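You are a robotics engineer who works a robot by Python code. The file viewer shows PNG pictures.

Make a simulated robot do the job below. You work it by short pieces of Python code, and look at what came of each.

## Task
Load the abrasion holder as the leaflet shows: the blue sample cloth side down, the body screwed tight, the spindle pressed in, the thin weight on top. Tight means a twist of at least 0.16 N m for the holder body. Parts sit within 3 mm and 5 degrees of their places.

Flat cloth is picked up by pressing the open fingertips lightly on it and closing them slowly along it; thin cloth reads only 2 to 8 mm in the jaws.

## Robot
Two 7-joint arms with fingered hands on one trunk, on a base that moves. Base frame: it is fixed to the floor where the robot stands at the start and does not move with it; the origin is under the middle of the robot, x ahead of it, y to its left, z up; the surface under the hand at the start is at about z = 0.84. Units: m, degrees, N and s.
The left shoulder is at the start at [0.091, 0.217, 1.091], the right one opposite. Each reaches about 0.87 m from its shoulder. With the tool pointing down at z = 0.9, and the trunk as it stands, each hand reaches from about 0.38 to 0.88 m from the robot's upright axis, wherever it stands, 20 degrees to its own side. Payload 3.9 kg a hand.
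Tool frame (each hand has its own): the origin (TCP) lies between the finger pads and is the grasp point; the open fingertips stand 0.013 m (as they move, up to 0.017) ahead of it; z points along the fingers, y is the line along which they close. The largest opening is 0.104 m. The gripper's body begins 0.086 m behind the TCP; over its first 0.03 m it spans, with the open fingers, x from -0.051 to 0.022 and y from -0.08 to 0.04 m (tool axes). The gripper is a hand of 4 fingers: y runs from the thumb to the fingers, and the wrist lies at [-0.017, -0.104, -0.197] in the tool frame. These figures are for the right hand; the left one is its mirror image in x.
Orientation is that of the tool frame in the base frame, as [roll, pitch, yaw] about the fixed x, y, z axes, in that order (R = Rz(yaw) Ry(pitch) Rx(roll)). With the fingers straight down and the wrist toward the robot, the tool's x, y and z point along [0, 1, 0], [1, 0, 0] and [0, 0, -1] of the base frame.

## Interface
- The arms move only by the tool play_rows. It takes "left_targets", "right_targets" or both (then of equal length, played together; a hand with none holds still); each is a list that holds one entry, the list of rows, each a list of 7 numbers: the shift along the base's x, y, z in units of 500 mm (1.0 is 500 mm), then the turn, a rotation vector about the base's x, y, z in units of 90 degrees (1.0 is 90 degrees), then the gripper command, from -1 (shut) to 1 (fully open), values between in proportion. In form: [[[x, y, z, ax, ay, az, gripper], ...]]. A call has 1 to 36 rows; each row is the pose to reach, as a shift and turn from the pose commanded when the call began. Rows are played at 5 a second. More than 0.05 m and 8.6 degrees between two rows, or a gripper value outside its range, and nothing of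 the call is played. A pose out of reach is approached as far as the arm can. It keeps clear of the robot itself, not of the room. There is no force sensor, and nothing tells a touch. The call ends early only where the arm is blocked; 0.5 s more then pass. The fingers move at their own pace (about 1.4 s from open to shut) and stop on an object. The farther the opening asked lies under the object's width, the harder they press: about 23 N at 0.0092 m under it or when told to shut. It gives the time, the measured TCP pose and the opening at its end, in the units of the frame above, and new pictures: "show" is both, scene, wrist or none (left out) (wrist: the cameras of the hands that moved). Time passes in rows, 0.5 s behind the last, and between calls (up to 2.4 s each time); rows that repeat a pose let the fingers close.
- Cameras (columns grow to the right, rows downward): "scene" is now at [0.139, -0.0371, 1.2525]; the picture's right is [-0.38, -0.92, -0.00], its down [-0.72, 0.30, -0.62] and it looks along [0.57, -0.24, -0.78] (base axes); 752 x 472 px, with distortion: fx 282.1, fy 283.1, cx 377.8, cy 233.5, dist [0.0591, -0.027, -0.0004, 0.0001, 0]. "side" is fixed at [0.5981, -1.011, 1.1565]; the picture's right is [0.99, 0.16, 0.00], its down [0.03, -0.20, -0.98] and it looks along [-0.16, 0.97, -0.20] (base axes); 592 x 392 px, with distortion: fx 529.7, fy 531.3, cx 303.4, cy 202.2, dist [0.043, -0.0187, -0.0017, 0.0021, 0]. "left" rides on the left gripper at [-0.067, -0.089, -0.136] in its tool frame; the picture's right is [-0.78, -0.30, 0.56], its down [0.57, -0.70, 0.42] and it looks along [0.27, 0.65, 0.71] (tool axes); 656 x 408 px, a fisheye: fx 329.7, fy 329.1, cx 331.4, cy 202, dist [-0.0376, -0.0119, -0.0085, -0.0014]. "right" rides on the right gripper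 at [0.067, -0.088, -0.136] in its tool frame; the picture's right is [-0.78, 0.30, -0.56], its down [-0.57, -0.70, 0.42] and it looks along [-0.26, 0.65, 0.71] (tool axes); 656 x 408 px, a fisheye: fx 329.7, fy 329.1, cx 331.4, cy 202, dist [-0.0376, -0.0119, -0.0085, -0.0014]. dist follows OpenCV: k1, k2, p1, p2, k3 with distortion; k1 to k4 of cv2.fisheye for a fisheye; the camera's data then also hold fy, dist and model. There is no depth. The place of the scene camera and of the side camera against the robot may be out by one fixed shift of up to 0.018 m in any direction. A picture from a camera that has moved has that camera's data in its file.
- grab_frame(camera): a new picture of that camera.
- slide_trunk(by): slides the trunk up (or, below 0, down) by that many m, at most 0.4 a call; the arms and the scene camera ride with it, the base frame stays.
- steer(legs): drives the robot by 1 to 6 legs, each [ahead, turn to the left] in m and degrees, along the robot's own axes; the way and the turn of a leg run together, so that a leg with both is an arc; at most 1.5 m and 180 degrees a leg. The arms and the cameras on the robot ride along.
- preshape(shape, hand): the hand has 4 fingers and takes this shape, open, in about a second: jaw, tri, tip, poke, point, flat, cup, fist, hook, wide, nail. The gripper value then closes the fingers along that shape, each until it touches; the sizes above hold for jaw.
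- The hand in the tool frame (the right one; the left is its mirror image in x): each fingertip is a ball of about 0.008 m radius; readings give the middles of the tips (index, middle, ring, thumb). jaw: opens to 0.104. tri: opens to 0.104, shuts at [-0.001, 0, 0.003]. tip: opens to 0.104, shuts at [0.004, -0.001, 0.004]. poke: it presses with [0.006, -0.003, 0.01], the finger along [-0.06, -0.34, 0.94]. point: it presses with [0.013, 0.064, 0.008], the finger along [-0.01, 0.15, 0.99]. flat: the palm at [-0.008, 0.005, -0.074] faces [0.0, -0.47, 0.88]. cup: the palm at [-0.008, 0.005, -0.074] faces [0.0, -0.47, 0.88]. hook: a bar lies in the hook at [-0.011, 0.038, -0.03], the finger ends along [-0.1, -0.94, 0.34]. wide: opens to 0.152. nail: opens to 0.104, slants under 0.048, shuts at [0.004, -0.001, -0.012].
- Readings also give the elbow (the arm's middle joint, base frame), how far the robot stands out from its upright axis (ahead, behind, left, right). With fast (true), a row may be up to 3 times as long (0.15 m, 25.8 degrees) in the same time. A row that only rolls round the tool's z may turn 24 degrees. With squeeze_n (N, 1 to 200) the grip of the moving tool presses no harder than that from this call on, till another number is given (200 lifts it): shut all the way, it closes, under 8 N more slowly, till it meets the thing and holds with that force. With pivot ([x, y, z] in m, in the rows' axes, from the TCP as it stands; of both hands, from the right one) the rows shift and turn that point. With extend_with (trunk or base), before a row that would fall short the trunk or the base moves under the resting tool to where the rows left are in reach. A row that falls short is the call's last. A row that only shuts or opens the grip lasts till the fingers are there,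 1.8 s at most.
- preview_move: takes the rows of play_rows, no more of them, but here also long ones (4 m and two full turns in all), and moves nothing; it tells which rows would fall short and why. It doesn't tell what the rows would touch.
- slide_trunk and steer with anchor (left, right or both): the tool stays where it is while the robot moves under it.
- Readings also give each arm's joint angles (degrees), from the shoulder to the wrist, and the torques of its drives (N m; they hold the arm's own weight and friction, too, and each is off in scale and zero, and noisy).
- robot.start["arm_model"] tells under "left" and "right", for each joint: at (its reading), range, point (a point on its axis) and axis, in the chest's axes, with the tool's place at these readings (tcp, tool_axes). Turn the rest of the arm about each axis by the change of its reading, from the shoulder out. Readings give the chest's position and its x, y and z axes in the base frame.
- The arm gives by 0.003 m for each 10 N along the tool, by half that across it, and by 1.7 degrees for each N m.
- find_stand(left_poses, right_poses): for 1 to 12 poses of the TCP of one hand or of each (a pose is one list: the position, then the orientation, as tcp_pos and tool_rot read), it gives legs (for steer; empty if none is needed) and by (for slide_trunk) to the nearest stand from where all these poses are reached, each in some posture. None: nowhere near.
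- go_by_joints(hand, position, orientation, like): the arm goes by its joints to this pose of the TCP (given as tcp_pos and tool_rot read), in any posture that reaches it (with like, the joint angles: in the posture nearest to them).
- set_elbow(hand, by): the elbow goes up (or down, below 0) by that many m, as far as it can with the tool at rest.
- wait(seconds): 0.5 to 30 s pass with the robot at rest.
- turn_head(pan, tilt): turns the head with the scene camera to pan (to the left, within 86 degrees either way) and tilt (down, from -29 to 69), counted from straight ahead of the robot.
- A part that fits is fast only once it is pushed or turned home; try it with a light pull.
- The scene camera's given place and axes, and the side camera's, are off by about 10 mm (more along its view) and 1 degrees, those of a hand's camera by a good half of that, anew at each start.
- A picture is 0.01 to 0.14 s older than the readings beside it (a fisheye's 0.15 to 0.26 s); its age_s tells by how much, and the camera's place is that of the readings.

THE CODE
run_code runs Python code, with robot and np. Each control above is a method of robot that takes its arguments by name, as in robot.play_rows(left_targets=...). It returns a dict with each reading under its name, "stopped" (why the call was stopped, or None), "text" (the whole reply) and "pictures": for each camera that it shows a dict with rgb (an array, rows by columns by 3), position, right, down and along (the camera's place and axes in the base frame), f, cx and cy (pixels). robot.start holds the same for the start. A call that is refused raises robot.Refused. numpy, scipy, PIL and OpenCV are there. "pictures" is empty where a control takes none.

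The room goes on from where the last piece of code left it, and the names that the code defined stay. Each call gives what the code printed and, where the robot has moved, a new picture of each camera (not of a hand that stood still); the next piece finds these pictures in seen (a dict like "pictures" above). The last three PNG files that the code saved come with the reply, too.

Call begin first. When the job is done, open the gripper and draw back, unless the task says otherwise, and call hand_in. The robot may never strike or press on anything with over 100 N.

Request:
begin()

```text
The code runs in /workdir/runs/start0.
time_s: 0.0
left_tcp_pos: [0.5069, 0.0207, 1.1364]
left_tool_rot: [-179.9, -0.1, 89.9]
left_opening: 0.1036
left_shape: jaw
left_fingertips: [[-0.0124, 0.0594, 0.0024], [0.0107, 0.0601, 0.0039], [0.0342, 0.0613, -0.0001], [-0.0004, -0.0602, 0.0017]]
left_joint angles: [86.5, 43.9, -39.4, 116.1, 69.5, -115.2, 77.1]
left_joint torques: [13.45, 4.14, 6.31, -2.02, -1.26, 0.16, 0.02]
left_elbow: [0.3581, 0.3204, 1.1274]
right_tcp_pos: [0.3774, -0.4753, 1.0785]
right_tool_rot: [180.0, 0.0, 89.9]
right_opening: 0.1037
right_shape: jaw
right_fingertips: [[0.0122, 0.059, 0.0025], [-0.0109, 0.0604, 0.0039], [-0.036, 0.0587, 0.0004], [-0.0005, -0.06, 0.0017]]
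right_joint angles: [-4.3, 67.7, 56.3, 126.1, 84.4, -109.7, 17.2]
right_joint torques: [5.71, 12.86, 5.55, 0.44, -0.82, 0.7, 0.16]
right_elbow: [0.071, -0.4999, 0.9871]
trunk travel left (down, up): [-0.525, 0.415]
robot x, y, heading: [-0.0027, 0.0009, 0.0]
stands out: [0.584, 0.235, 0.395, 0.567]
chest position: [0.0003, 0.0006, 1.072]
chest axes: [[1.0, 0.0, -0.0001], [0.0, 1.0, 0.0001], [0.0001, -0.0001, 1.0]]
head pan, tilt: [-22.6, 51.5]
at 0 s; pictures: scene, right, left, side
```

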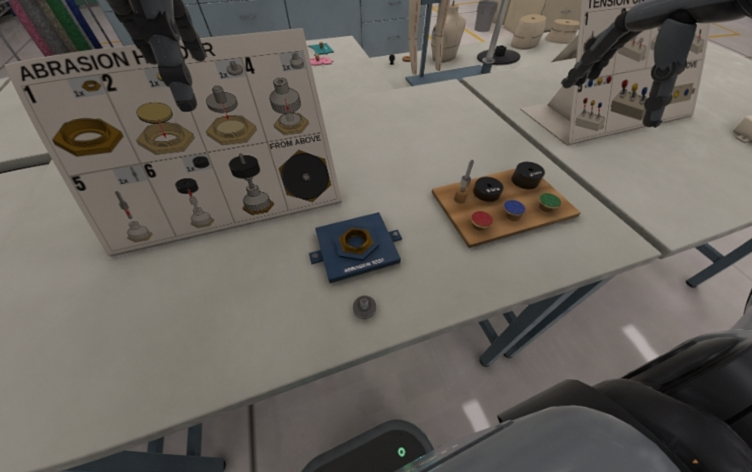

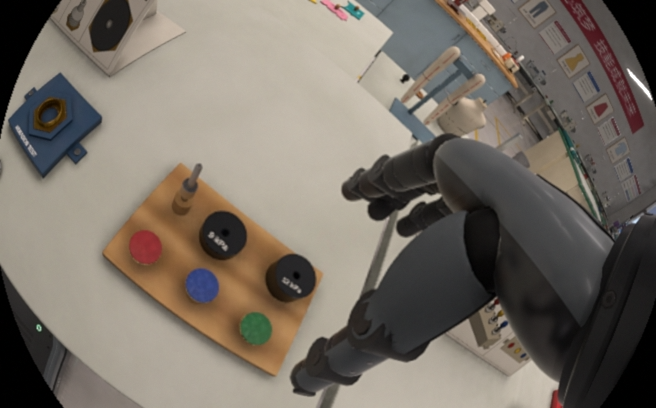

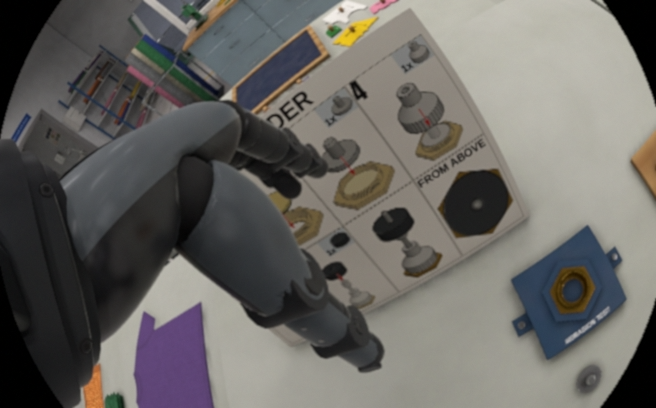

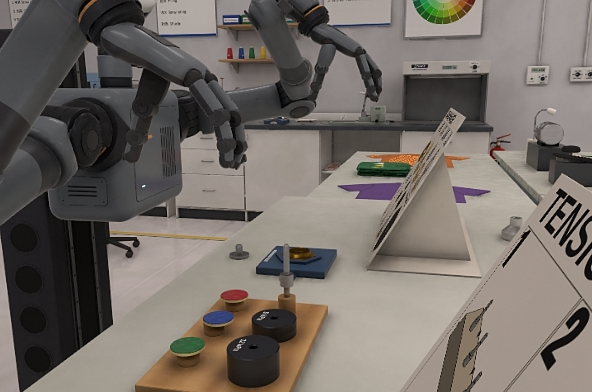

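```python
import cv2, json
from PIL import Image
print(robot.start.keys())
P=robot.start['pictures']
for k,v in P.items():
    print(k,{a:(b if a!='rgb' else b.shape) for a,b in v.items()})
def crop(pic,x0,y0,x1,y1,s,name):
    im=Image.fromarray(pic['rgb'] if isinstance(pic,dict) else pic).crop((x0,y0,x1,y1))
    im=im.resize((int((x1-x0)*s),int((y1-y0)*s)),Image.BICUBIC); im.save(name)
crop(P['scene'],0,20,360,270,4,'a.png')
crop(P['side'],130,90,592,392,3,'b.png')
crop(P['left'],250,0,656,408,3,'c.png')
print(robot.start['arm_model'])
```

```text
dict_keys(['stopped', 'text', 'time_s', 'left_tcp_pos', 'left_tool_rot', 'left_opening', 'left_shape', 'left_fingertips', 'left_joint angles', 'left_joint torques', 'left_elbow', 'right_tcp_pos', 'right_tool_rot', 'right_opening', 'right_shape', 'right_fingertips', 'right_joint angles', 'right_joint torques', 'right_elbow', 'trunk travel left (down, up)', 'robot x, y, heading', 'stands out', 'chest position', 'chest axes', 'head pan, tilt', 'pictures', 'arm_model'])
scene {'position': array([ 0.139 , -0.0371,  1.2525]), 'right': array([-3.848e-01, -9.230e-01, -1.000e-04]), 'down': array([-0.7227,  0.3013, -0.622 ]), 'along': array([ 0.5741, -0.2393, -0.7831]), 'f': 282.1, 'cx': 377.8, 'cy': 233.5, 'fy': 283.1, 'dist': array([ 0.0591, -0.027 , -0.0004,  0.0001,  0.    ]), 'model': 'radial', 'age_s': 0.11, 'rgb': (472, 752, 3)}
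right {'position': array([ 0.2888, -0.408 ,  1.2158]), 'right': array([ 0.2962, -0.7758,  0.5571]), 'down': array([-0.7011, -0.5727, -0.4247]), 'along': array([ 0.6486, -0.2647, -0.7136]), 'f': 329.7, 'cx': 331.4, 'cy': 202.0, 'fy': 329.1, 'dist': array([-0.0376, -0.0119, -0.0085, -0.0014]), 'model': 'fisheye', 'age_s': 0.185, 'rgb': (408, 656, 3)}
left {'position': array([ 0.4195, -0.0459,  1.2733]), 'right': array([-0.2977, -0.7758, -0.5563]), 'down': array([-0.7022,  0.5727, -0.4229]), 'along': array([ 0.6467,  0.2647, -0.7153]), 'f': 329.7, 'cx': 331.4, 'cy': 202.0, 'fy': 329.1, 'dist': array([-0.0376, -0.0119, -0.0085, -0.0014]), 'model': 'fisheye', 'age_s': 0.164, 'rgb': (408, 656, 3)}
side {'position': array([ 0.5981, -1.011 ,  1.1565]), 'right': array([0.9864, 0.1642, 0.    ]), 'down': array([ 0.033 , -0.1979, -0.9797]), 'along': array([-0.1609,  0.9664, -0.2006]), 'f': 529.7, 'cx': 303.4, 'cy': 202.2, 'fy': 531.3, 'dist': array([ 0.043 , -0.0187, -0.0017,  0.0021,  0.    ]), 'model': 'radial', 'age_s': 0.118, 'rgb': (392, 592, 3)}
{'left': {'at': [86.5, 43.88, -39.39, 116.09, 69.52, -115.17, 77.14], 'range': [[-66.0, 170.0], [-23.0, 147.0], [-147.0, 147.0], [2.0, 144.0], [-164.0, 164.0], [-115.0, 115.0], [-172.0, 172.0]], 'point': [[0.0698, 0.1537, 0.0001], [0.0903, 0.2175, 0.0185], [0.1677, 0.2561, 0.0255], [0.3581, 0.3235, 0.0583], [0.376, 0.2291, 0.118], [0.4021, 0.0384, 0.2609], [0.4351, 0.0384, 0.217]], 'axis': [[0.0, -0.9554, -0.2954], [0.0609, -0.2948, 0.9536], [-0.8918, -0.4453, -0.0807], [0.3079, -0.4664, -0.8293], [0.0944, 0.8823, -0.4611], [-0.7792, -0.2228, -0.5859], [-0.601, 0.0, 0.7993]], 'slides': [False, False, False, False, False, False, False], 'tcp': [0.5063, 0.0216, 0.0643], 'tool_axes': [[-0.0002, 1.0, -0.0002], [1.0, 0.0002, -0.001], [-0.001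, -0.0002, -1.0]]}, 'right': {'at': [-4.32, 67.69, 56.27, 126.06, 84.4, -109.73, 17.22], 'range': [[-66.0, 170.0], [-23.0, 147.0], [-147.0, 147.0], [2.0, 144.0], [-164.0, 164.0], [-115.0, 115.0], [-172.0, 172.0]], 'point': [[0.0698, -0.1534, 0.0001], [0.0683, -0.2229, 0.0002], [0.0641, -0.3031, -0.0326], [0.0724, -0.5001, -0.0874], [0.1379, -0.4977, 0.0047], [0.2718, -0.4919, 0.2036], [0.3049, -0.4919, 0.1597]], 'axis': [[0.0, -0.9553, 0.2956], [-0.9972, 0.0223, 0.0719], [-0.0479, -0.9247, -0.3777], [-0.7971, -0.1925, 0.5724], [0.5148, 0.2788, 0.8107], [0.2364, -0.9551, 0.1784], [0.6019, -0.0001, -0.7986]], 'slides': [False, False, False, False, False, False, False], 'tcp': [0.3763, -0.4751, 0.007], 'tool_axes': [[0.0, 1.0, -0.0002], [1.0, 0.0, 0.0001], [0.0001, -0.0002, -1.0]]}}
at 0 s; pictures: a.png, b.png, c.png
```

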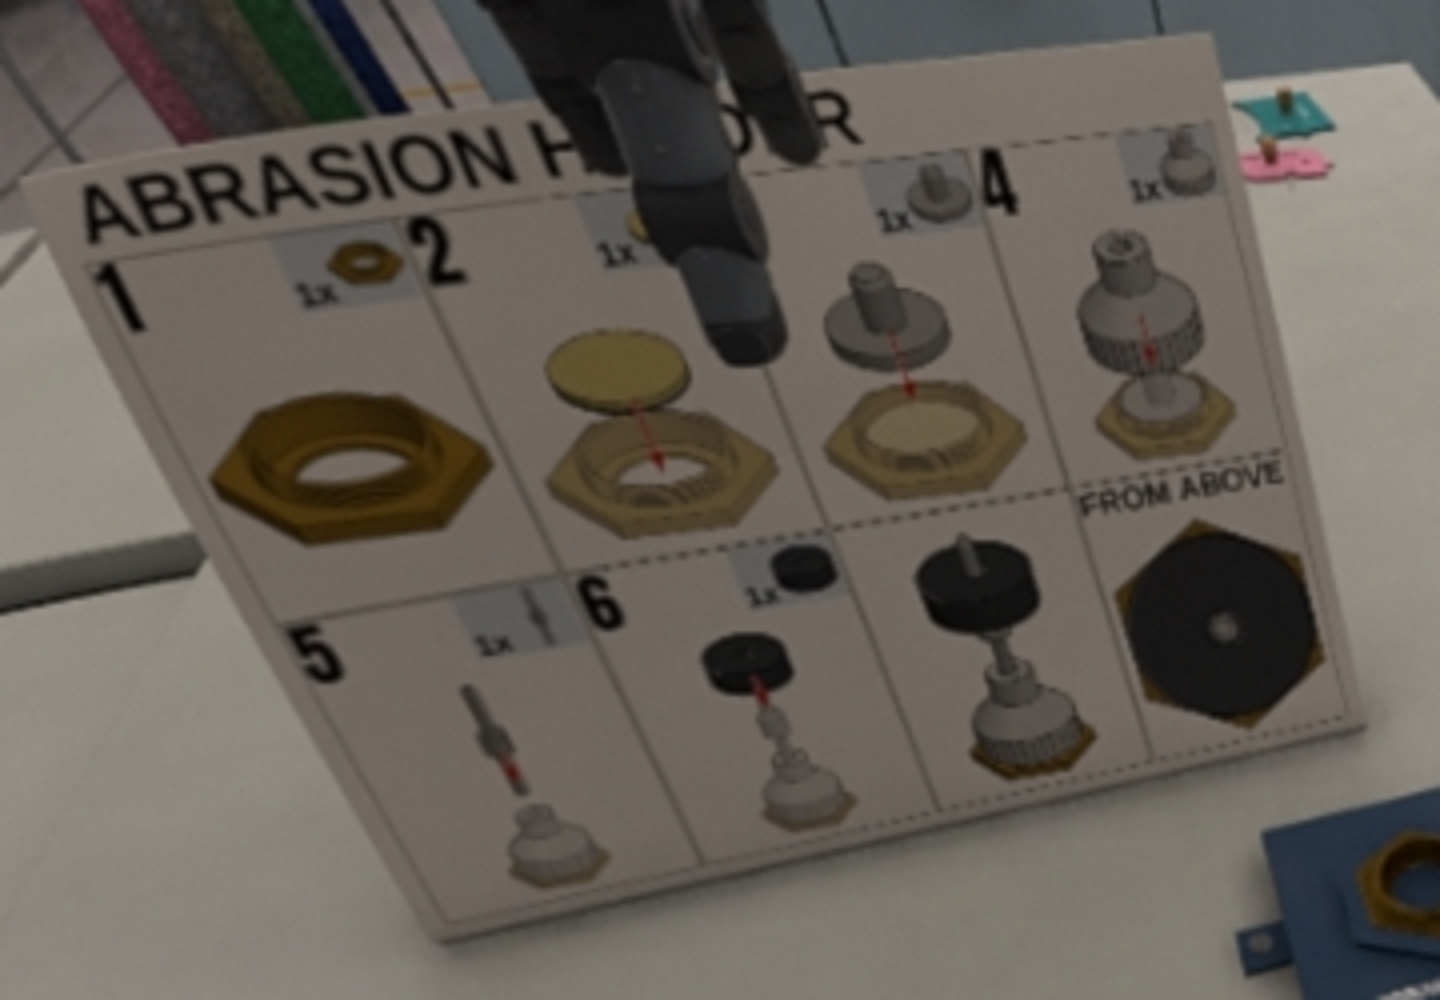

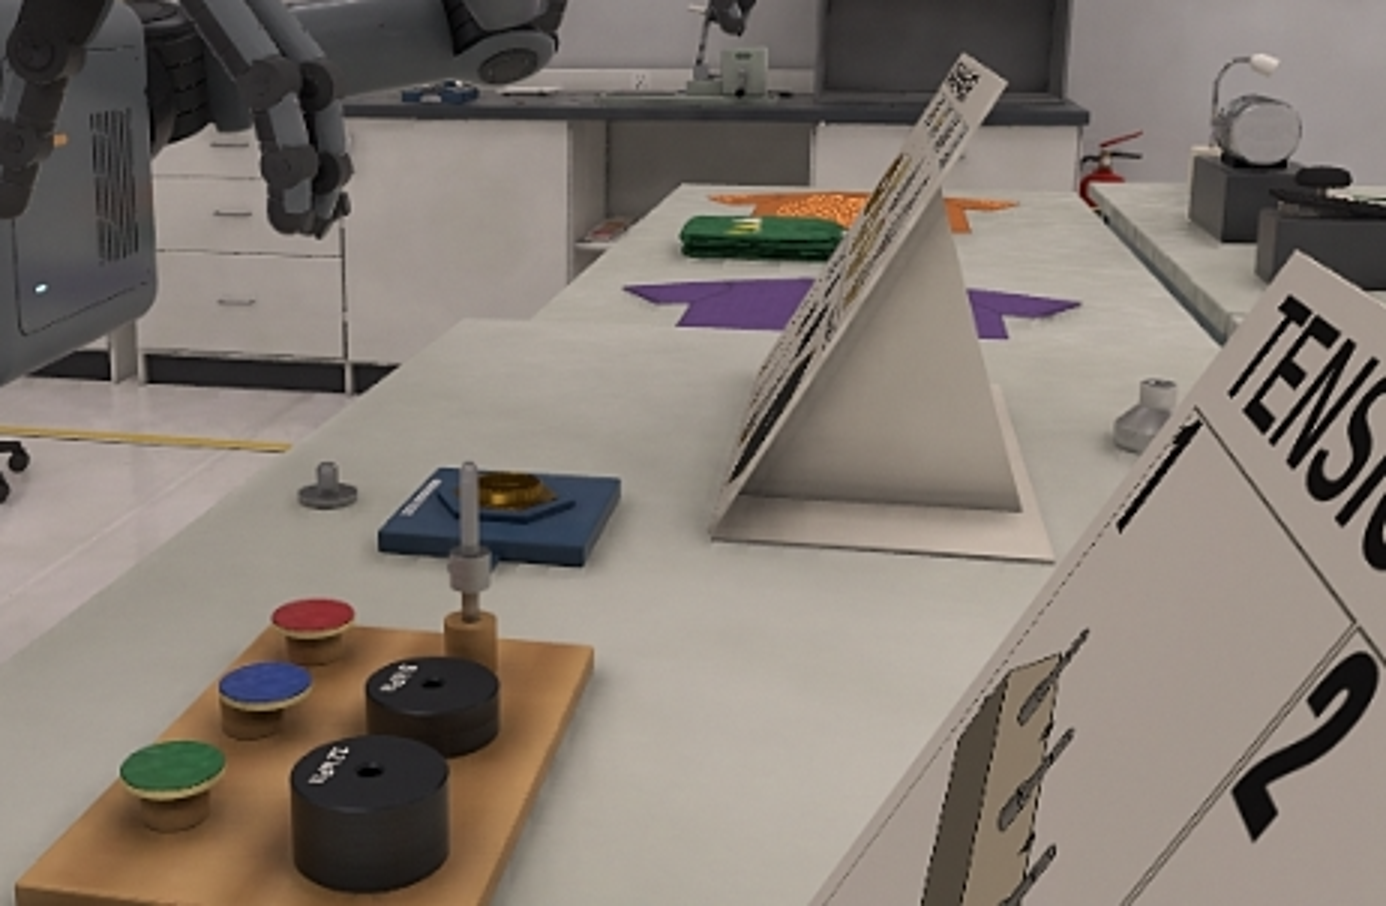

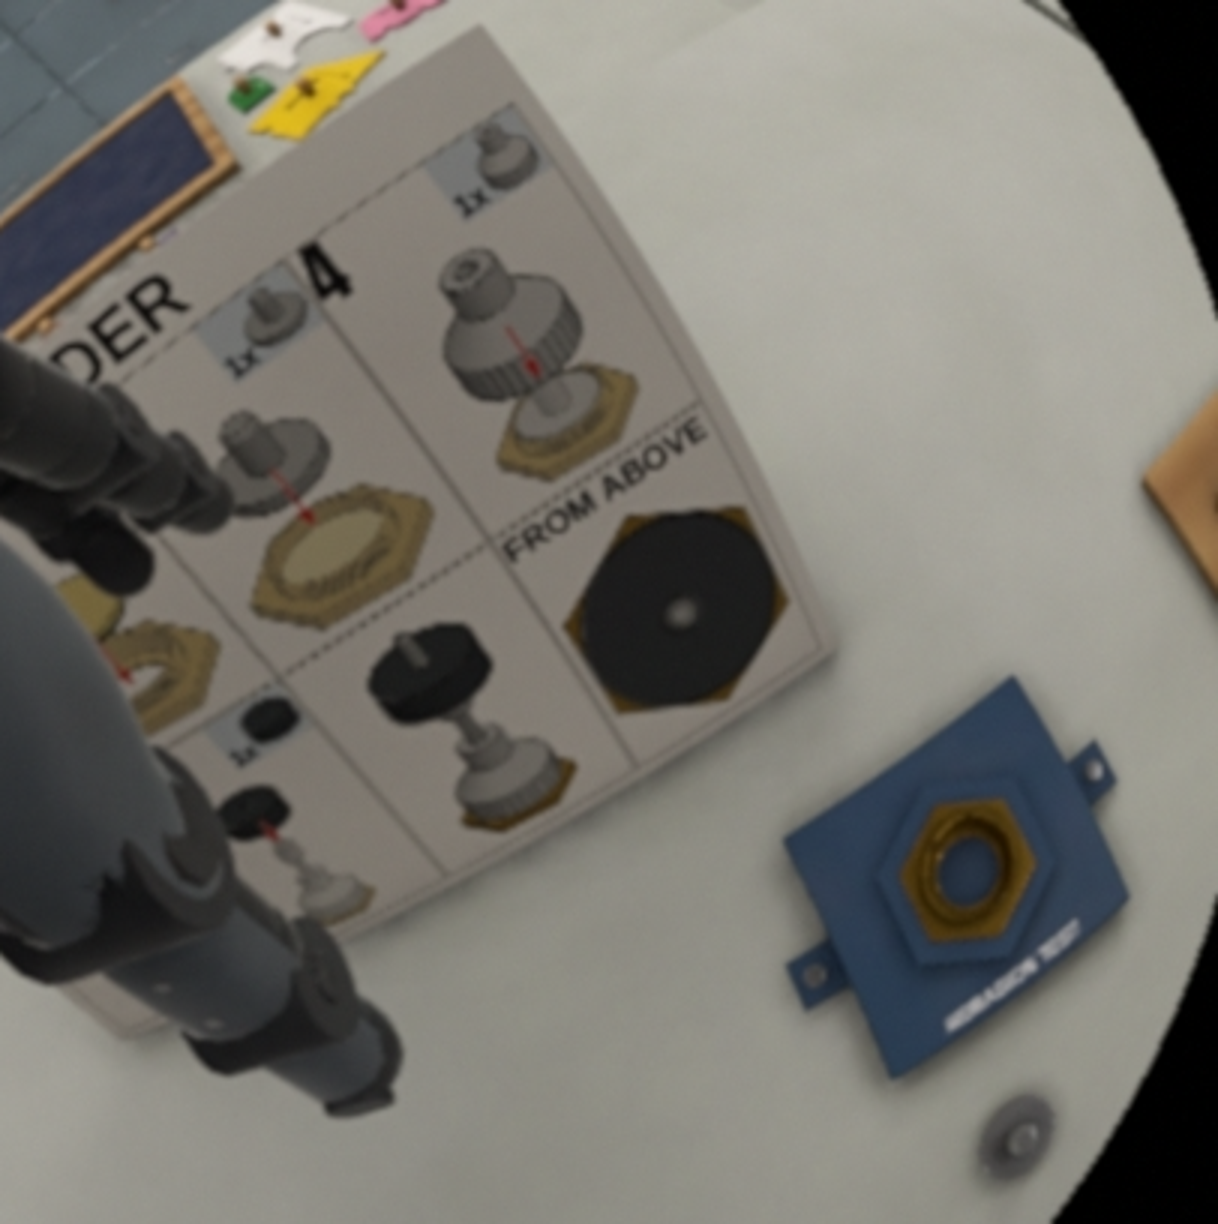

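```python
from scipy.spatial.transform import Rotation as Rot
from scipy.optimize import least_squares
np.set_printoptions(precision=4,suppress=True,linewidth=150)
def KD(p): return np.array([[p['f'],0,p['cx']],[0,p.get('fy',p['f']),p['cy']],[0,0,1.]]),np.array(p['dist'],float)
def camR(p):
    M=np.array([p['right'],p['down'],p['along']],float).T
    U,S,V=np.linalg.svd(M); return U@V
def ray(p,u,v):
    K,D=KD(p); pt=np.array([[[u,v]]],float)
    if p['model']=='fisheye':
        x=(u-K[0,2])/K[0,0]; y=(v-K[1,2])/K[1,1]; td=np.hypot(x,y); t=td
        for i in range(20):
            t=td/(1+D[0]*t**2+D[1]*t**4+D[2]*t**6+D[3]*t**8)
        d=np.array([np.sin(t)*x/max(td,1e-9),np.sin(t)*y/max(td,1e-9),np.cos(t)])
    else:
        n=cv2.undistortPointsIter(pt,K,D,None,None,(3,50,1e-9))[0,0]; d=np.array([n[0],n[1],1.])
    d=camR(p)@d; return np.array(p['position'],float),d/np.linalg.norm(d)
def proj(p,X):
    X=np.atleast_2d(np.array(X,float)); c=(X-np.array(p['position']))@camR(p); K,D=KD(p)
    if p['model']=='fisheye':
        r=np.hypot(c[:,0],c[:,1]); t=np.arctan2(r,c[:,2]); td=t*(1+D[0]*t**2+D[1]*t**4+D[2]*t**6+D[3]*t**8)
        s=td/np.maximum(r,1e-12); return np.c_[K[0,0]*c[:,0]*s+K[0,2],K[1,1]*c[:,1]*s+K[1,2]]
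    return cv2.projectPoints(c,np.zeros(3),np.zeros(3),K,D)[0][:,0]
def onz(p,u,v,z):
    o,d=ray(p,u,v); return o+d*(z-o[2])/d[2]
def tri(obs):
    A=np.zeros((3,3));b=np.zeros(3);rs=[]
    for p,u,v in obs:
        o,d=ray(p,u,v);M=np.eye(3)-np.outer(d,d);A+=M;b+=M@o;rs.append((o,M))
    X=np.linalg.solve(A,b); return X,[round(float(np.linalg.norm(M@(X-o))),4) for o,M in rs]
S,Rr,L,SD=P['scene'],P['right'],P['left'],P['side']
print('nut',tri([(S,355.5,239),(Rr,50,114),(L,573,290),(SD,299,251)]))
print('insert',tri([(S,365,304),(L,590,379),(SD,239,245)]))
print('blue',tri([(S,514,207),(Rr,202,285),(SD,218,317)]))
print('red',tri([(S,481,218.5),(Rr,145,247),(SD,234,295)]))
print('green',tri([(S,549.5,201),(Rr,256,328),(SD,187.5,345)]))
print('w9',tri([(S,488,185),(Rr,225,232),(SD,274,318)]))
print('w12',tri([(S,530,170),(Rr,296,276),(SD,253,347)]))
print('spindle top',tri([(S,472,161),(Rr,198.5,165),(SD,286.5,245)]))
for z in (0.83,0.84,0.85):
  print('body',onz(SD,512,237,z))
  print('leaflet',onz(S,111,254,z),onz(S,341,202,z),onz(SD,367,269,z),onz(SD,481,277,z),onz(SD,462,218,z))
print('leaf top',tri([(S,303,29),(L,410,9),(SD,466,116)]))
print('leaf bottom',tri([(S,341,202),(L,528,218),(SD,367,269)]))
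```

```text
nut (array([ 0.4409, -0.1247,  0.8688]), [0.016, 0.0109, 0.0095, 0.015])
insert (array([ 0.3222, -0.0922,  0.8717]), [0.0151, 0.0145, 0.0084])
blue (array([ 0.3895, -0.4236,  0.8753]), [0.0149, 0.0135, 0.0106])
red (array([ 0.3884, -0.3502,  0.8744]), [0.0137, 0.0133, 0.0115])
green (array([ 0.3782, -0.4967,  0.8745]), [0.016, 0.0142, 0.0095])
w9 (array([ 0.4588, -0.4162,  0.8755]), [0.0151, 0.0131, 0.0109])
w12 (array([ 0.456 , -0.5118,  0.8858]), [0.016, 0.0133, 0.0102])
spindle top (array([ 0.4631, -0.3566,  0.9498]), [0.0155, 0.0111, 0.013])
body [0.8776 0.2449 0.83  ]
leaflet [0.5867 0.2844 0.83  ] [ 0.5559 -0.1274  0.83  ] [ 0.5592 -0.0414  0.83  ] [ 0.7645 -0.0512  0.83  ] [0.7883 0.4235 0.83  ]
body [0.869  0.2065 0.84  ]
leaflet [0.5761 0.2768 0.84  ] [ 0.546  -0.1252  0.84  ] [ 0.5604 -0.0711  0.84  ] [ 0.7594 -0.0806  0.84  ] [0.7825 0.3796 0.84  ]
body [0.8605 0.168  0.85  ]
leaflet [0.5655 0.2692 0.85  ] [ 0.5362 -0.1231  0.85  ] [ 0.5616 -0.1008  0.85  ] [ 0.7543 -0.11    0.85  ] [0.7767 0.3356 0.85  ]
leaf top (array([ 0.707 , -0.1408,  1.1077]), [0.0202, 0.0072, 0.0134])
leaf bottom (array([ 0.5596, -0.1291,  0.8507]), [0.0175, 0.0117, 0.009])
at 0 s; pictures: none, as the robot has not moved
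```

```python
def rd(r,hs=('left','right')):
    print('t',r['time_s'],'stopped',r['stopped'])
    for h in hs:
        print(h,r[h+'_tcp_pos'],r[h+'_tool_rot'],'open',r[h+'_opening'],'J',r[h+'_joint angles'],'elb',r[h+'_elbow'])
r=robot.slide_trunk(by=0.35); rd(r)
ims=[]
for pan,tilt in ((0,40),(50,40),(-55,40)):
    r=robot.turn_head(pan=pan,tilt=tilt); p=r['pictures']['scene']; ims.append(p)
for i,p in enumerate(ims): crop(p,0,0,752,472,1.6,'abc'[i]+'.png')
print(r['text'])
```

```text
t 4.8 stopped None
left [0.5061, 0.0211, 1.4861] [-179.9, -0.1, 89.9] open 0.1036 J [86.8, 43.9, -39.4, 115.9, 69.7, -115.2, 77.1] elb [0.3611, 0.3209, 1.4782]
right [0.3764, -0.4766, 1.4268] [180.0, 0.0, 89.9] open 0.1037 J [-4.2, 68.0, 56.4, 125.8, 84.7, -109.9, 17.3] elb [0.0715, -0.5045, 1.3357]
time_s: 9.8
left_tcp_pos: [0.5066, 0.0217, 1.4865]
left_tool_rot: [-179.9, -0.1, 89.9]
left_opening: 0.1036
left_shape: jaw
left_fingertips: [[-0.0124, 0.0594, 0.0024], [0.0107, 0.0601, 0.0039], [0.0342, 0.0613, -0.0001], [-0.0004, -0.0602, 0.0017]]
left_joint angles: [86.8, 43.9, -39.4, 115.8, 69.7, -115.2, 77.1]
left_joint torques: [13.3, 4.06, 6.59, -2.24, -1.29, 0.18, 0.03]
left_elbow: [0.3611, 0.3209, 1.4782]
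right_tcp_pos: [0.376, -0.4763, 1.4281]
right_tool_rot: [180.0, 0.0, 89.9]
right_opening: 0.1037
right_shape: jaw
right_fingertips: [[0.0122, 0.059, 0.0025], [-0.0109, 0.0604, 0.0039], [-0.0352, 0.0592, 0.0001], [-0.0005, -0.06, 0.0017]]
right_joint angles: [-4.2, 68.1, 56.4, 125.8, 84.7, -109.9, 17.3]
right_joint torques: [5.88, 12.89, 5.72, 0.25, -0.8, 0.67, 0.16]
right_elbow: [0.0715, -0.5045, 1.3357]
trunk travel left (down, up): [-0.875, 0.065]
robot x, y, heading: [-0.0027, 0.0009, 0.0]
stands out: [0.584, 0.235, 0.395, 0.568]
chest position: [-0.0007, -0.0015, 1.4188]
chest axes: [[1.0, 0.0, -0.0001], [0.0, 1.0, 0.0001], [0.0001, -0.0001, 1.0]]
head pan, tilt: [-54.9, 40.0]
at 10 s; pictures: scene, right, left, side, a.png, b.png, c.png
```

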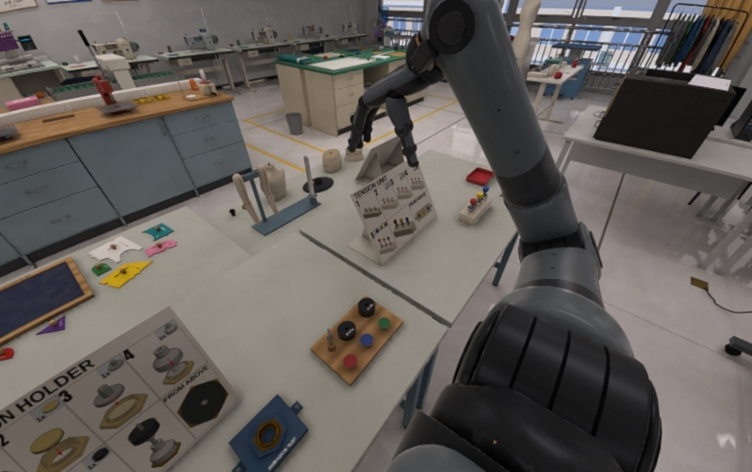

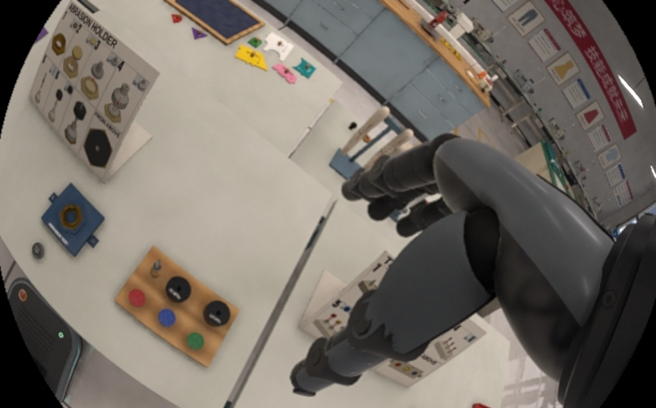

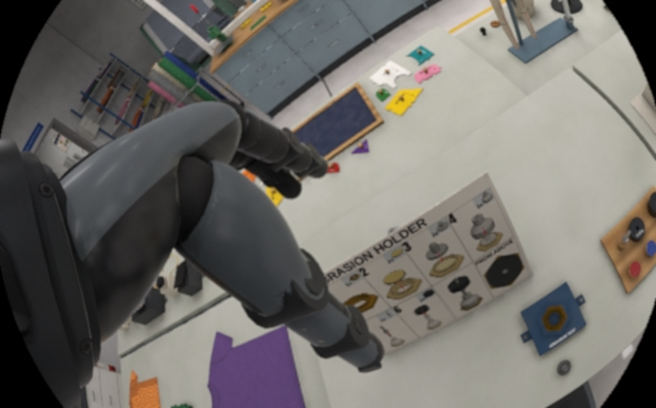

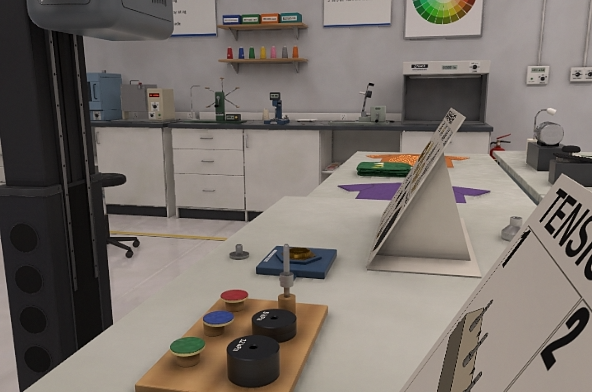

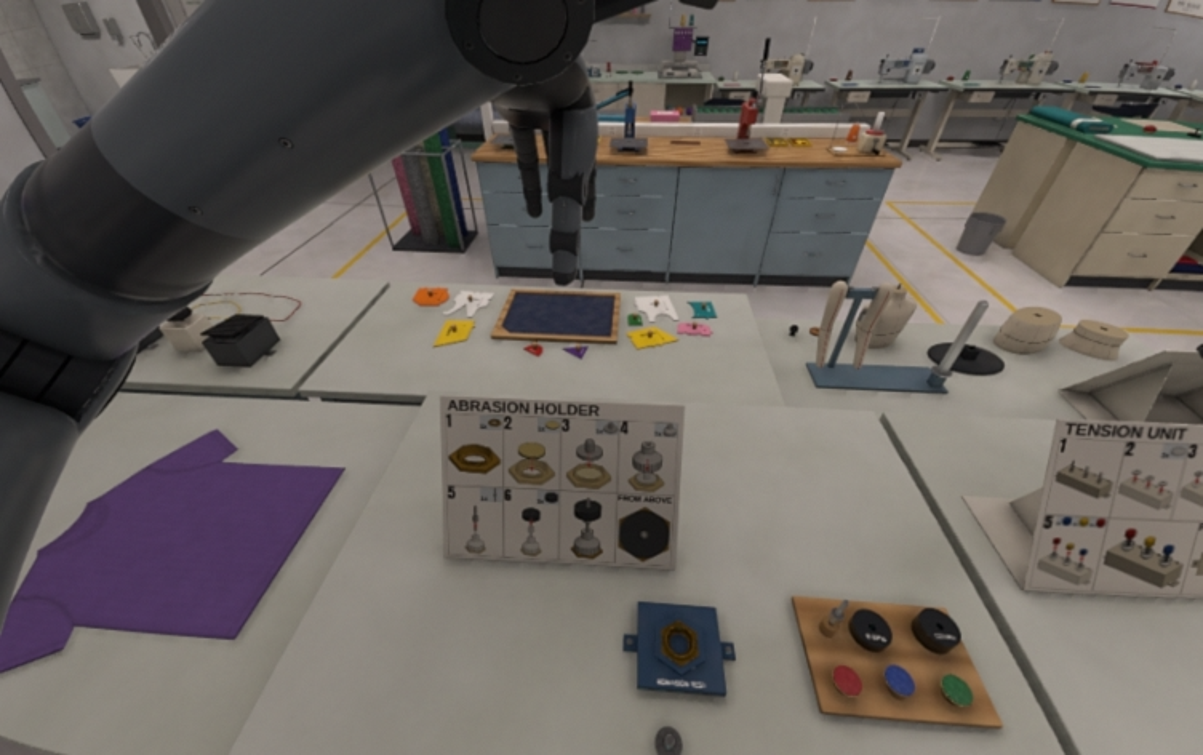

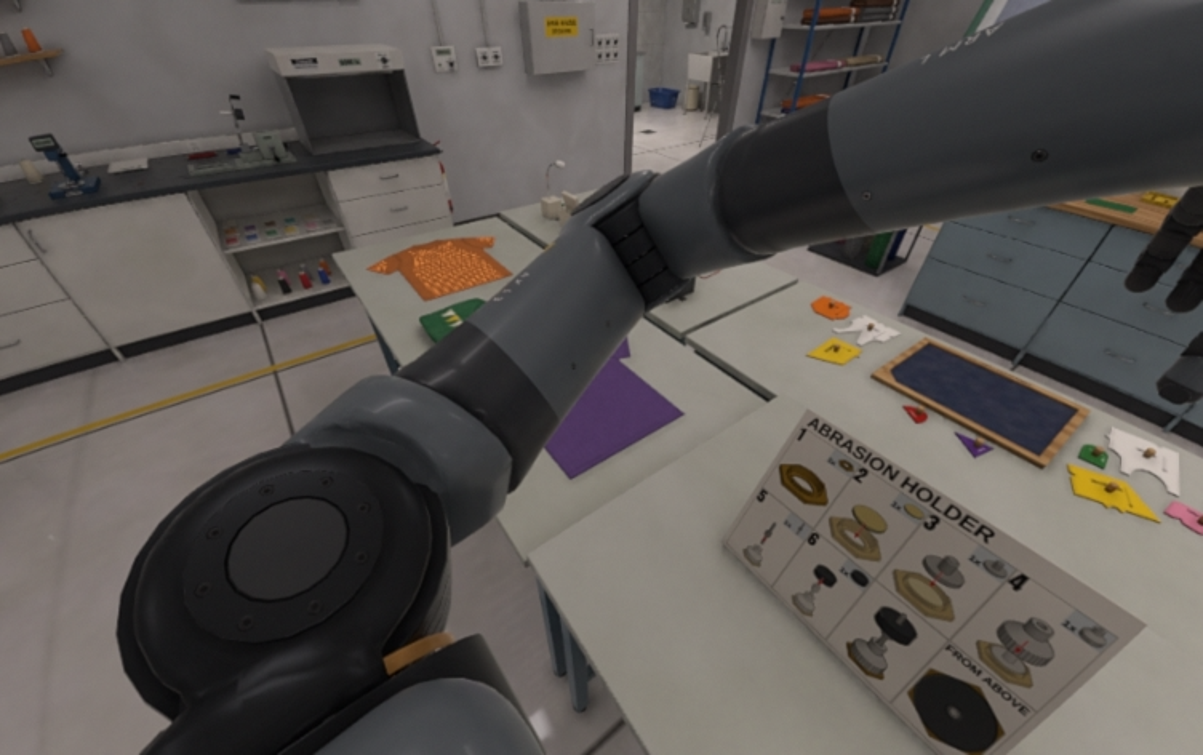

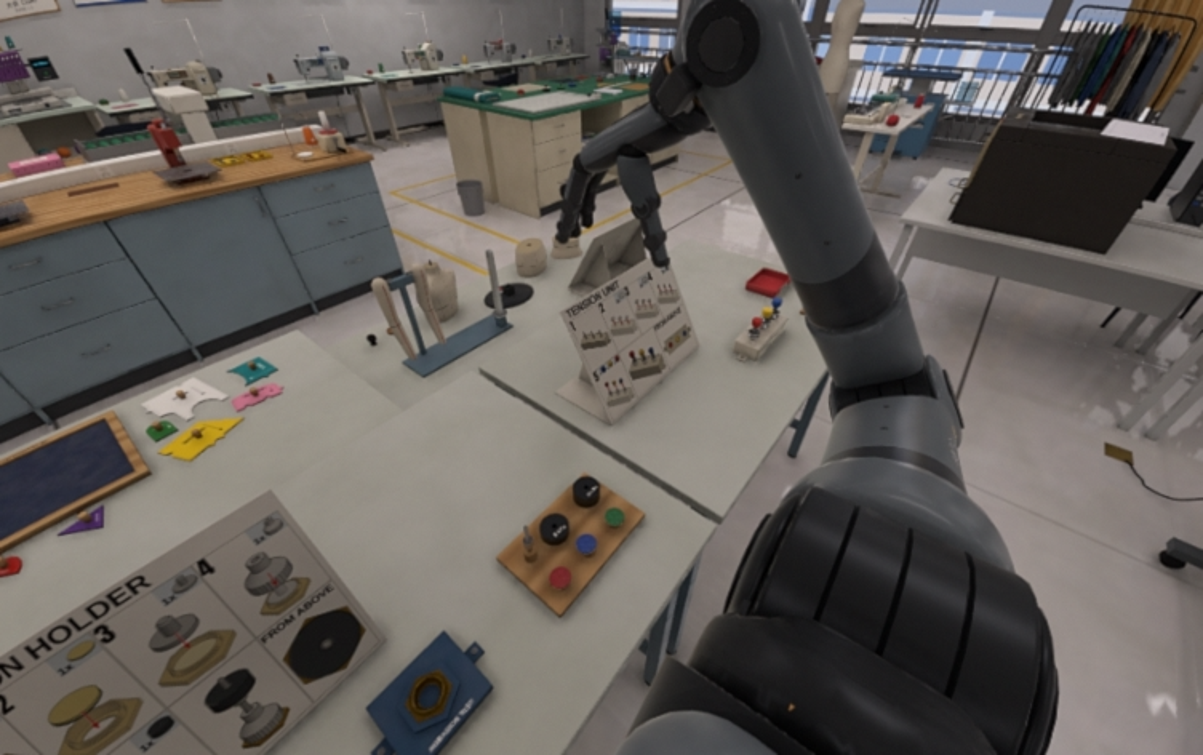

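```python
from scipy.spatial.transform import Slerp
def E2R(e): return Rot.from_euler('xyz',e,degrees=True).as_matrix()
def R2E(R): return Rot.from_matrix(R).as_euler('xyz',degrees=True)
def RV(v): return Rot.from_rotvec(np.radians(np.array(v,float))).as_matrix()
def Rz(a): return RV([0,0,a])
def Ry(a): return RV([0,a,0])
def Rx(a): return RV([a,0,0])
RD=np.array([[0,1,0],[1,0,0],[0,0,-1.]]).T
cmd={}; grip={'left':1.,'right':1.}; last={'r':r}
def meas(h,r=None):
    r=r or last['r']; return np.array(r[h+'_tcp_pos'],float),E2R(r[h+'_tool_rot'])
def sync(hs=('left','right')):
    for h in hs: cmd[h]=meas(h)
sync()
def path(h,wps,step=0.03,ang=7.0):
    p0,R0=cmd[h]; g0=grip[h]; out=[]
    for w in wps:
        p1=p0 if w[0] is None else np.array(w[0],float); R1=R0 if w[1] is None else w[1]; g1=g0 if (len(w)<3 or w[2] is None) else w[2]
        rv=Rot.from_matrix(R1@R0.T).as_rotvec()
        n=max(1,int(np.ceil(np.linalg.norm(p1-p0)/step-1e-6)),int(np.ceil(np.degrees(np.linalg.norm(rv))/ang-1e-6)))
        for i in range(1,n+1):
            out.append((p0+(p1-p0)*i/n,Rot.from_rotvec(rv*i/n).as_matrix()@R0,g1))
        p0,R0,g0=p1,R1,g1
    return out
def torows(h,ps):
    p0,R0=cmd[h]; rows=[]; prev=np.zeros(3)
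    for p,R,g in ps:
        rv=Rot.from_matrix(R@R0.T).as_rotvec(); a=np.linalg.norm(rv)
        if a>1e-6:
            alt=rv/a*(a-2*np.pi)
            if np.linalg.norm(alt-prev)<np.linalg.norm(rv-prev): rv=alt
        prev=rv
        rows.append([float(x) for x in (p-p0)/0.5]+[float(x) for x in np.degrees(rv)/90]+[float(g)])
    return rows
def play(h,ps,show=None,quiet=False,**kw):
    r=None
    for i in range(0,len(ps),36):
        ch=ps[i:i+36]; a={h+'_targets':[torows(h,ch)]}; a.update(kw)
        if show and i+36>=len(ps): a['show']=show
        r=robot.play_rows(**a); last['r']=r; grip[h]=ch[-1][2]
        if r['stopped']:
            print('STOPPED',r['stopped']); sync([h]); break
        cmd[h]=(ch[-1][0].copy(),ch[-1][1].copy())
    if not quiet:
        p,R=meas(h)
        print(h,'t',r['time_s'],'pos',p,'err mm',np.round((p-ps[-1][0])*1000,1),'rot err',np.round(np.degrees(Rot.from_matrix(R@ps[-1][1].T).as_rotvec()),1),'open',r[h+'_opening'],'J',r[h+'_joint angles'])
    return r
def mv(h,p=None,R=None,g=None,step=0.03,ang=7.0,show=None,**kw):
    return play(h,path(h,[(p,R,g)],step,ang),show=show,**kw)
def pv(h,wps):
    rows=torows(h,path(h,wps,step=0.15,ang=25))
    r=robot.preview_move(**{h+'_targets':[rows]}); print(r['text']); return r
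def grab(c):
    r=robot.grab_frame(camera=c); return r['pictures'][c]
pv('left',[([0.72,0.2,1.45],RD)])
r=mv('left',[0.72,0.2,1.45],RD,show='wrist'); print(r['text'])
L1=r['pictures']['left']
```

```text
every row is in reach
left fingertips at the last pose, as now bent (base frame): [[0.779, 0.188, 1.447], [0.78, 0.211, 1.446], [0.78, 0.235, 1.45], [0.66, 0.2, 1.449]]
left t 12.4 pos [0.7193 0.1962 1.4506] err mm [-0.7 -3.8  0.6] rot err [ 0.1  0.1 -0.1] open 0.1036 J [85.0, 52.9, -50.2, 78.0, 66.7, -85.7, 39.5]
time_s: 12.4
left_tcp_pos: [0.7193, 0.1962, 1.4506]
left_tool_rot: [-179.9, -0.1, 89.9]
left_opening: 0.1036
left_shape: jaw
left_fingertips: [[-0.0124, 0.0594, 0.0024], [0.0107, 0.0601, 0.0039], [0.0342, 0.0613, -0.0001], [-0.0004, -0.0602, 0.0017]]
left_joint angles: [85.0, 52.9, -50.2, 78.0, 66.7, -85.7, 39.5]
left_joint torques: [16.84, 6.15, 7.08, 0.78, -1.26, 0.56, 0.1]
left_elbow: [0.3376, 0.3639, 1.4874]
right_tcp_pos: [0.3762, -0.4762, 1.4283]
right_tool_rot: [180.0, 0.0, 89.9]
right_opening: 0.1037
right_shape: jaw
right_fingertips: [[0.0122, 0.059, 0.0025], [-0.0109, 0.0604, 0.0039], [-0.0352, 0.0592, 0.0001], [-0.0005, -0.06, 0.0017]]
right_joint angles: [-4.7, 67.1, 56.2, 126.5, 84.1, -109.5, 17.0]
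right_joint torques: [6.13, 13.07, 5.49, 0.26, -0.78, 0.64, 0.16]
right_elbow: [0.0722, -0.5002, 1.3328]
left joints allow a turn about the tool's z of: [60.0, -80.0]
trunk travel left (down, up): [-0.875, 0.065]
robot x, y, heading: [-0.0027, 0.0009, 0.0]
stands out: [0.797, 0.235, 0.438, 0.566]
chest position: [0.0008, 0.0006, 1.4266]
chest axes: [[1.0, 0.0, 0.0001], [0.0, 1.0, 0.0001], [-0.0001, -0.0001, 1.0]]
head pan, tilt: [-54.9, 40.0]
at 12 s; pictures: scene, left, side
```

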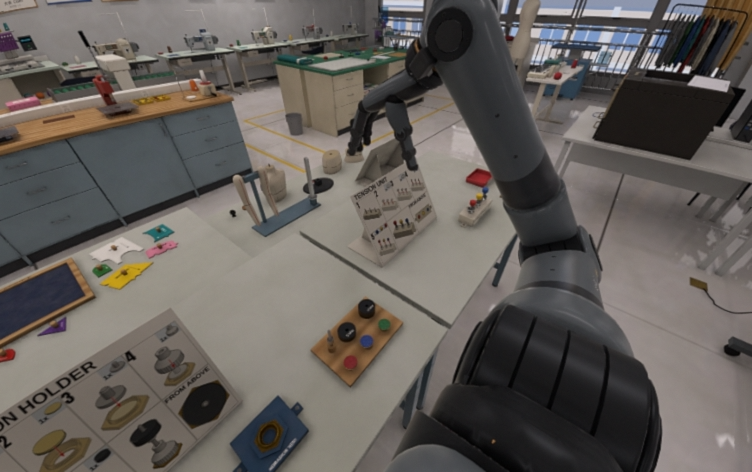

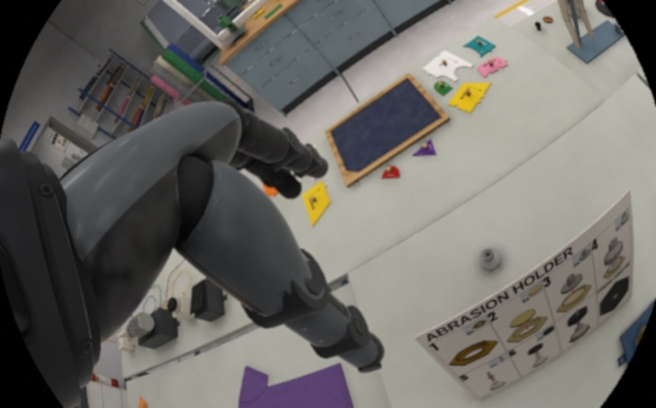

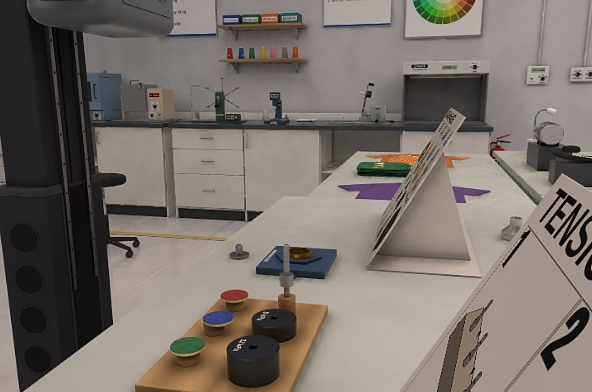

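```python
for i in range(3):
    r=robot.wait(seconds=0.7); last['r']=r; print(r['left_tcp_pos'],r['left_tool_rot'],r['right_tcp_pos'],r['chest position'])
L1=grab('left'); SD1=grab('side')
crop(L1,380,170,656,408,4,'a.png'); crop(SD1,440,190,560,290,8,'b.png')
print('body top',tri([(L1,488,257),(SD1,516,218)]))
for z in (0.84,): print(onz(L1,490,261,z+.01),onz(L1,474,401,z))
print('leaf top R',tri([(L1,631,190),(L,410,9),(SD,466,116)]))
print('leaf top L',tri([(L1,415,336),(SD,452,108),(ims[0],441/1.6,396/1.6)]))
print('table corners', [onz(ims[0],u/1.6,v/1.6,0.84) for u,v in ((425,400),(882,412),(232,754),(1060,750))], onz(ims[1],530/1.6,555/1.6,.84), onz(ims[2],720/1.6,522/1.6,.84))
```

```text
[0.7194, 0.1961, 1.4506] [-179.9, -0.1, 89.9] [0.3762, -0.4762, 1.4284] [0.0008, 0.0006, 1.4266]
[0.7195, 0.196, 1.4505] [-179.9, -0.1, 89.9] [0.3763, -0.4762, 1.4283] [0.0009, 0.0006, 1.4266]
[0.7195, 0.1961, 1.4505] [-179.9, -0.1, 89.9] [0.3764, -0.4762, 1.4283] [0.001, 0.0006, 1.4266]
body top (array([0.855 , 0.1083, 0.9067]), [0.0032, 0.0032])
[0.8661 0.107  0.85  ] [0.596  0.2845 0.84  ]
leaf top R (array([ 0.7114, -0.1435,  1.118 ]), [0.0044, 0.0045, 0.0036])
leaf top L (array([0.7316, 0.2698, 1.1132]), [0.0133, 0.0089, 0.0161])
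table corners [array([0.9889, 0.4464, 0.84  ]), array([ 0.9459, -0.668 ,  0.84  ]), array([0.31  , 0.4929, 0.84  ]), array([ 0.3101, -0.6084,  0.84  ])] [0.2889 0.4938 0.84  ] [ 0.2125 -0.6171  0.84  ]
at 15 s; pictures: scene, side, a.png, b.png
```

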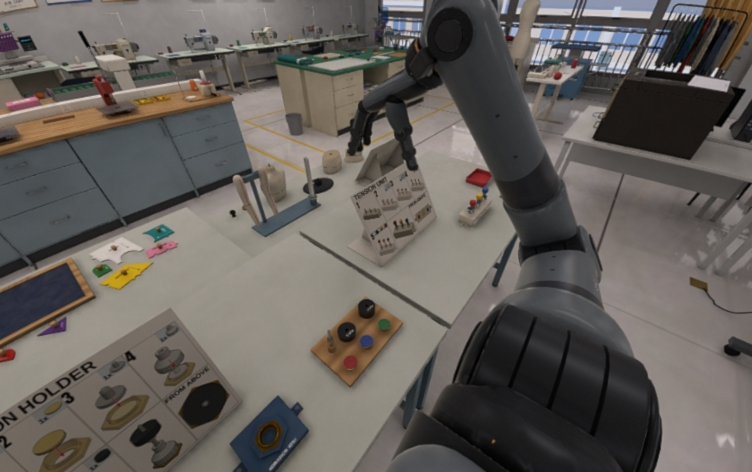

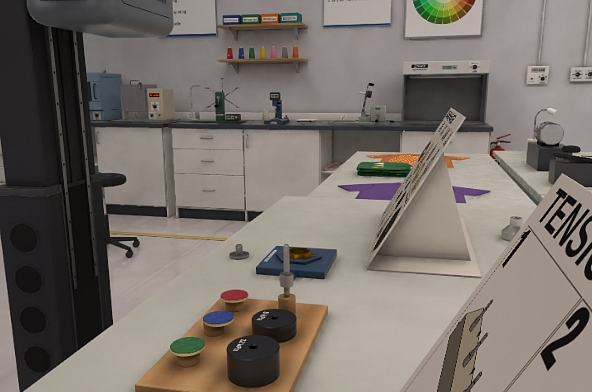

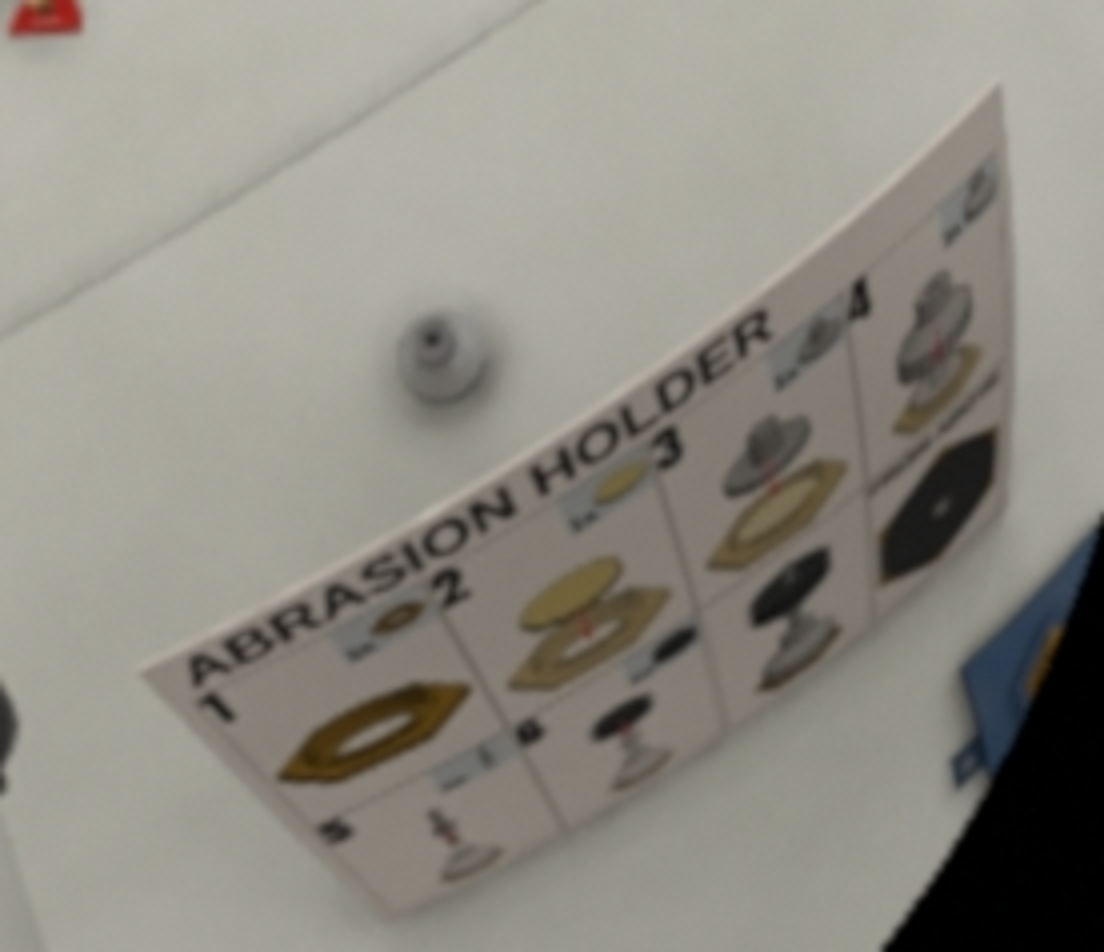

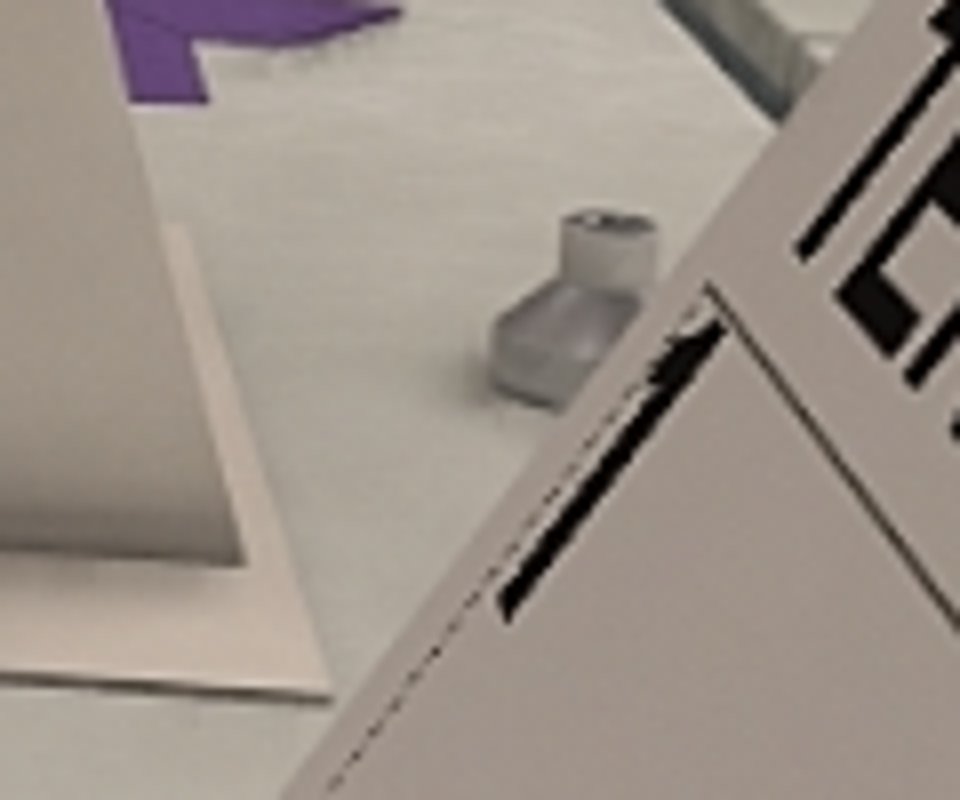

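```python
AM=robot.start['arm_model']
def fk(h,q,full=False):
    m=AM[h]; R=np.eye(3); t=np.zeros(3); pts=[]; axs=[]
    for i in range(7):
        a=np.array(m['axis'][i]);a=a/np.linalg.norm(a);p=np.array(m['point'][i])
        pts.append(R@p+t); axs.append(R@a)
        Ri=Rot.from_rotvec(a*np.radians(q[i]-m['at'][i])).as_matrix()
        t=R@(p-Ri@p)+t; R=R@Ri
    P_=R@np.array(m['tcp'])+t; RR=R@np.array(m['tool_axes']).T
    return (P_,RR,np.array(pts),np.array(axs)) if full else (P_,RR)
def chest(r=None):
    r=r or last['r']; return np.array(r['chest position']),np.array(r['chest axes']).T
for h in ('left','right'):
    c,C=chest(); p,R_,pts,axs=fk(h,last['r'][h+'_joint angles'],True)
    print(h,c+C@p,last['r'][h+'_tcp_pos'],R2E(C@R_)); print(c+pts@C.T, last['r'][h+'_elbow'])
    print('lens',np.linalg.norm(np.diff(pts,axis=0),axis=1))
for yaw in (0,-45,-90):
  for pit in (0,28):
    Rt=Rz(yaw)@Ry(pit)@RD
    for h in ('left',):
        r=robot.find_stand(**{h+'_poses':[[0.86,0.107,0.88]+list(R2E(Rt)),[0.86,0.107,1.2]+list(R2E(Rt))]}); print(yaw,pit,h,r['text'])
```

```text
left [0.7208 0.1982 1.4506] [0.7195, 0.1961, 1.4505] [-179.8679   -0.       89.9964]
[[0.0708 0.1543 1.4267]
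 [0.0913 0.2183 1.4446]
 [0.1615 0.2684 1.4537]
 [0.3402 0.3626 1.4865]
 [0.4326 0.3148 1.5309]
 [0.6169 0.215  1.6473]
 [0.6498 0.215  1.6033]] [0.3376, 0.3639, 1.4874]
lens [0.0695 0.0868 0.2046 0.1131 0.2397 0.0549]
right [ 0.3772 -0.4742  1.4297] [0.3764, -0.4762, 1.4283] [-179.9749   -0.0029   90.0963]
[[ 0.0708 -0.1528  1.4267]
 [ 0.0692 -0.2223  1.4268]
 [ 0.0645 -0.3021  1.3932]
 [ 0.072  -0.4986  1.3363]
 [ 0.138  -0.4964  1.428 ]
 [ 0.2728 -0.4912  1.6263]
 [ 0.3059 -0.4912  1.5824]] [0.0722, -0.5002, 1.3328]
lens [0.0695 0.0867 0.2046 0.113  0.2398 0.055 ]
0 0 left legs: [[0.0, -18.4], [0.2372, 0.0], [0.0, 18.4]]
by: -0.1
0 28 left legs: [[0.225, 0.0], [0.0, -30.0]]
by: -0.1
-45 0 left legs: [[0.225, 0.0]]
by: -0.2
-45 28 left legs: [[0.225, 0.0], [0.0, -30.0]]
by: -0.1
-90 0 left legs: [[0.225, 0.0], [0.0, -30.0]]
by: -0.2
-90 28 left legs: [[0.225, 0.0], [0.0, -30.0]]
by: -0.2
at 15 s; pictures: scene, side
```

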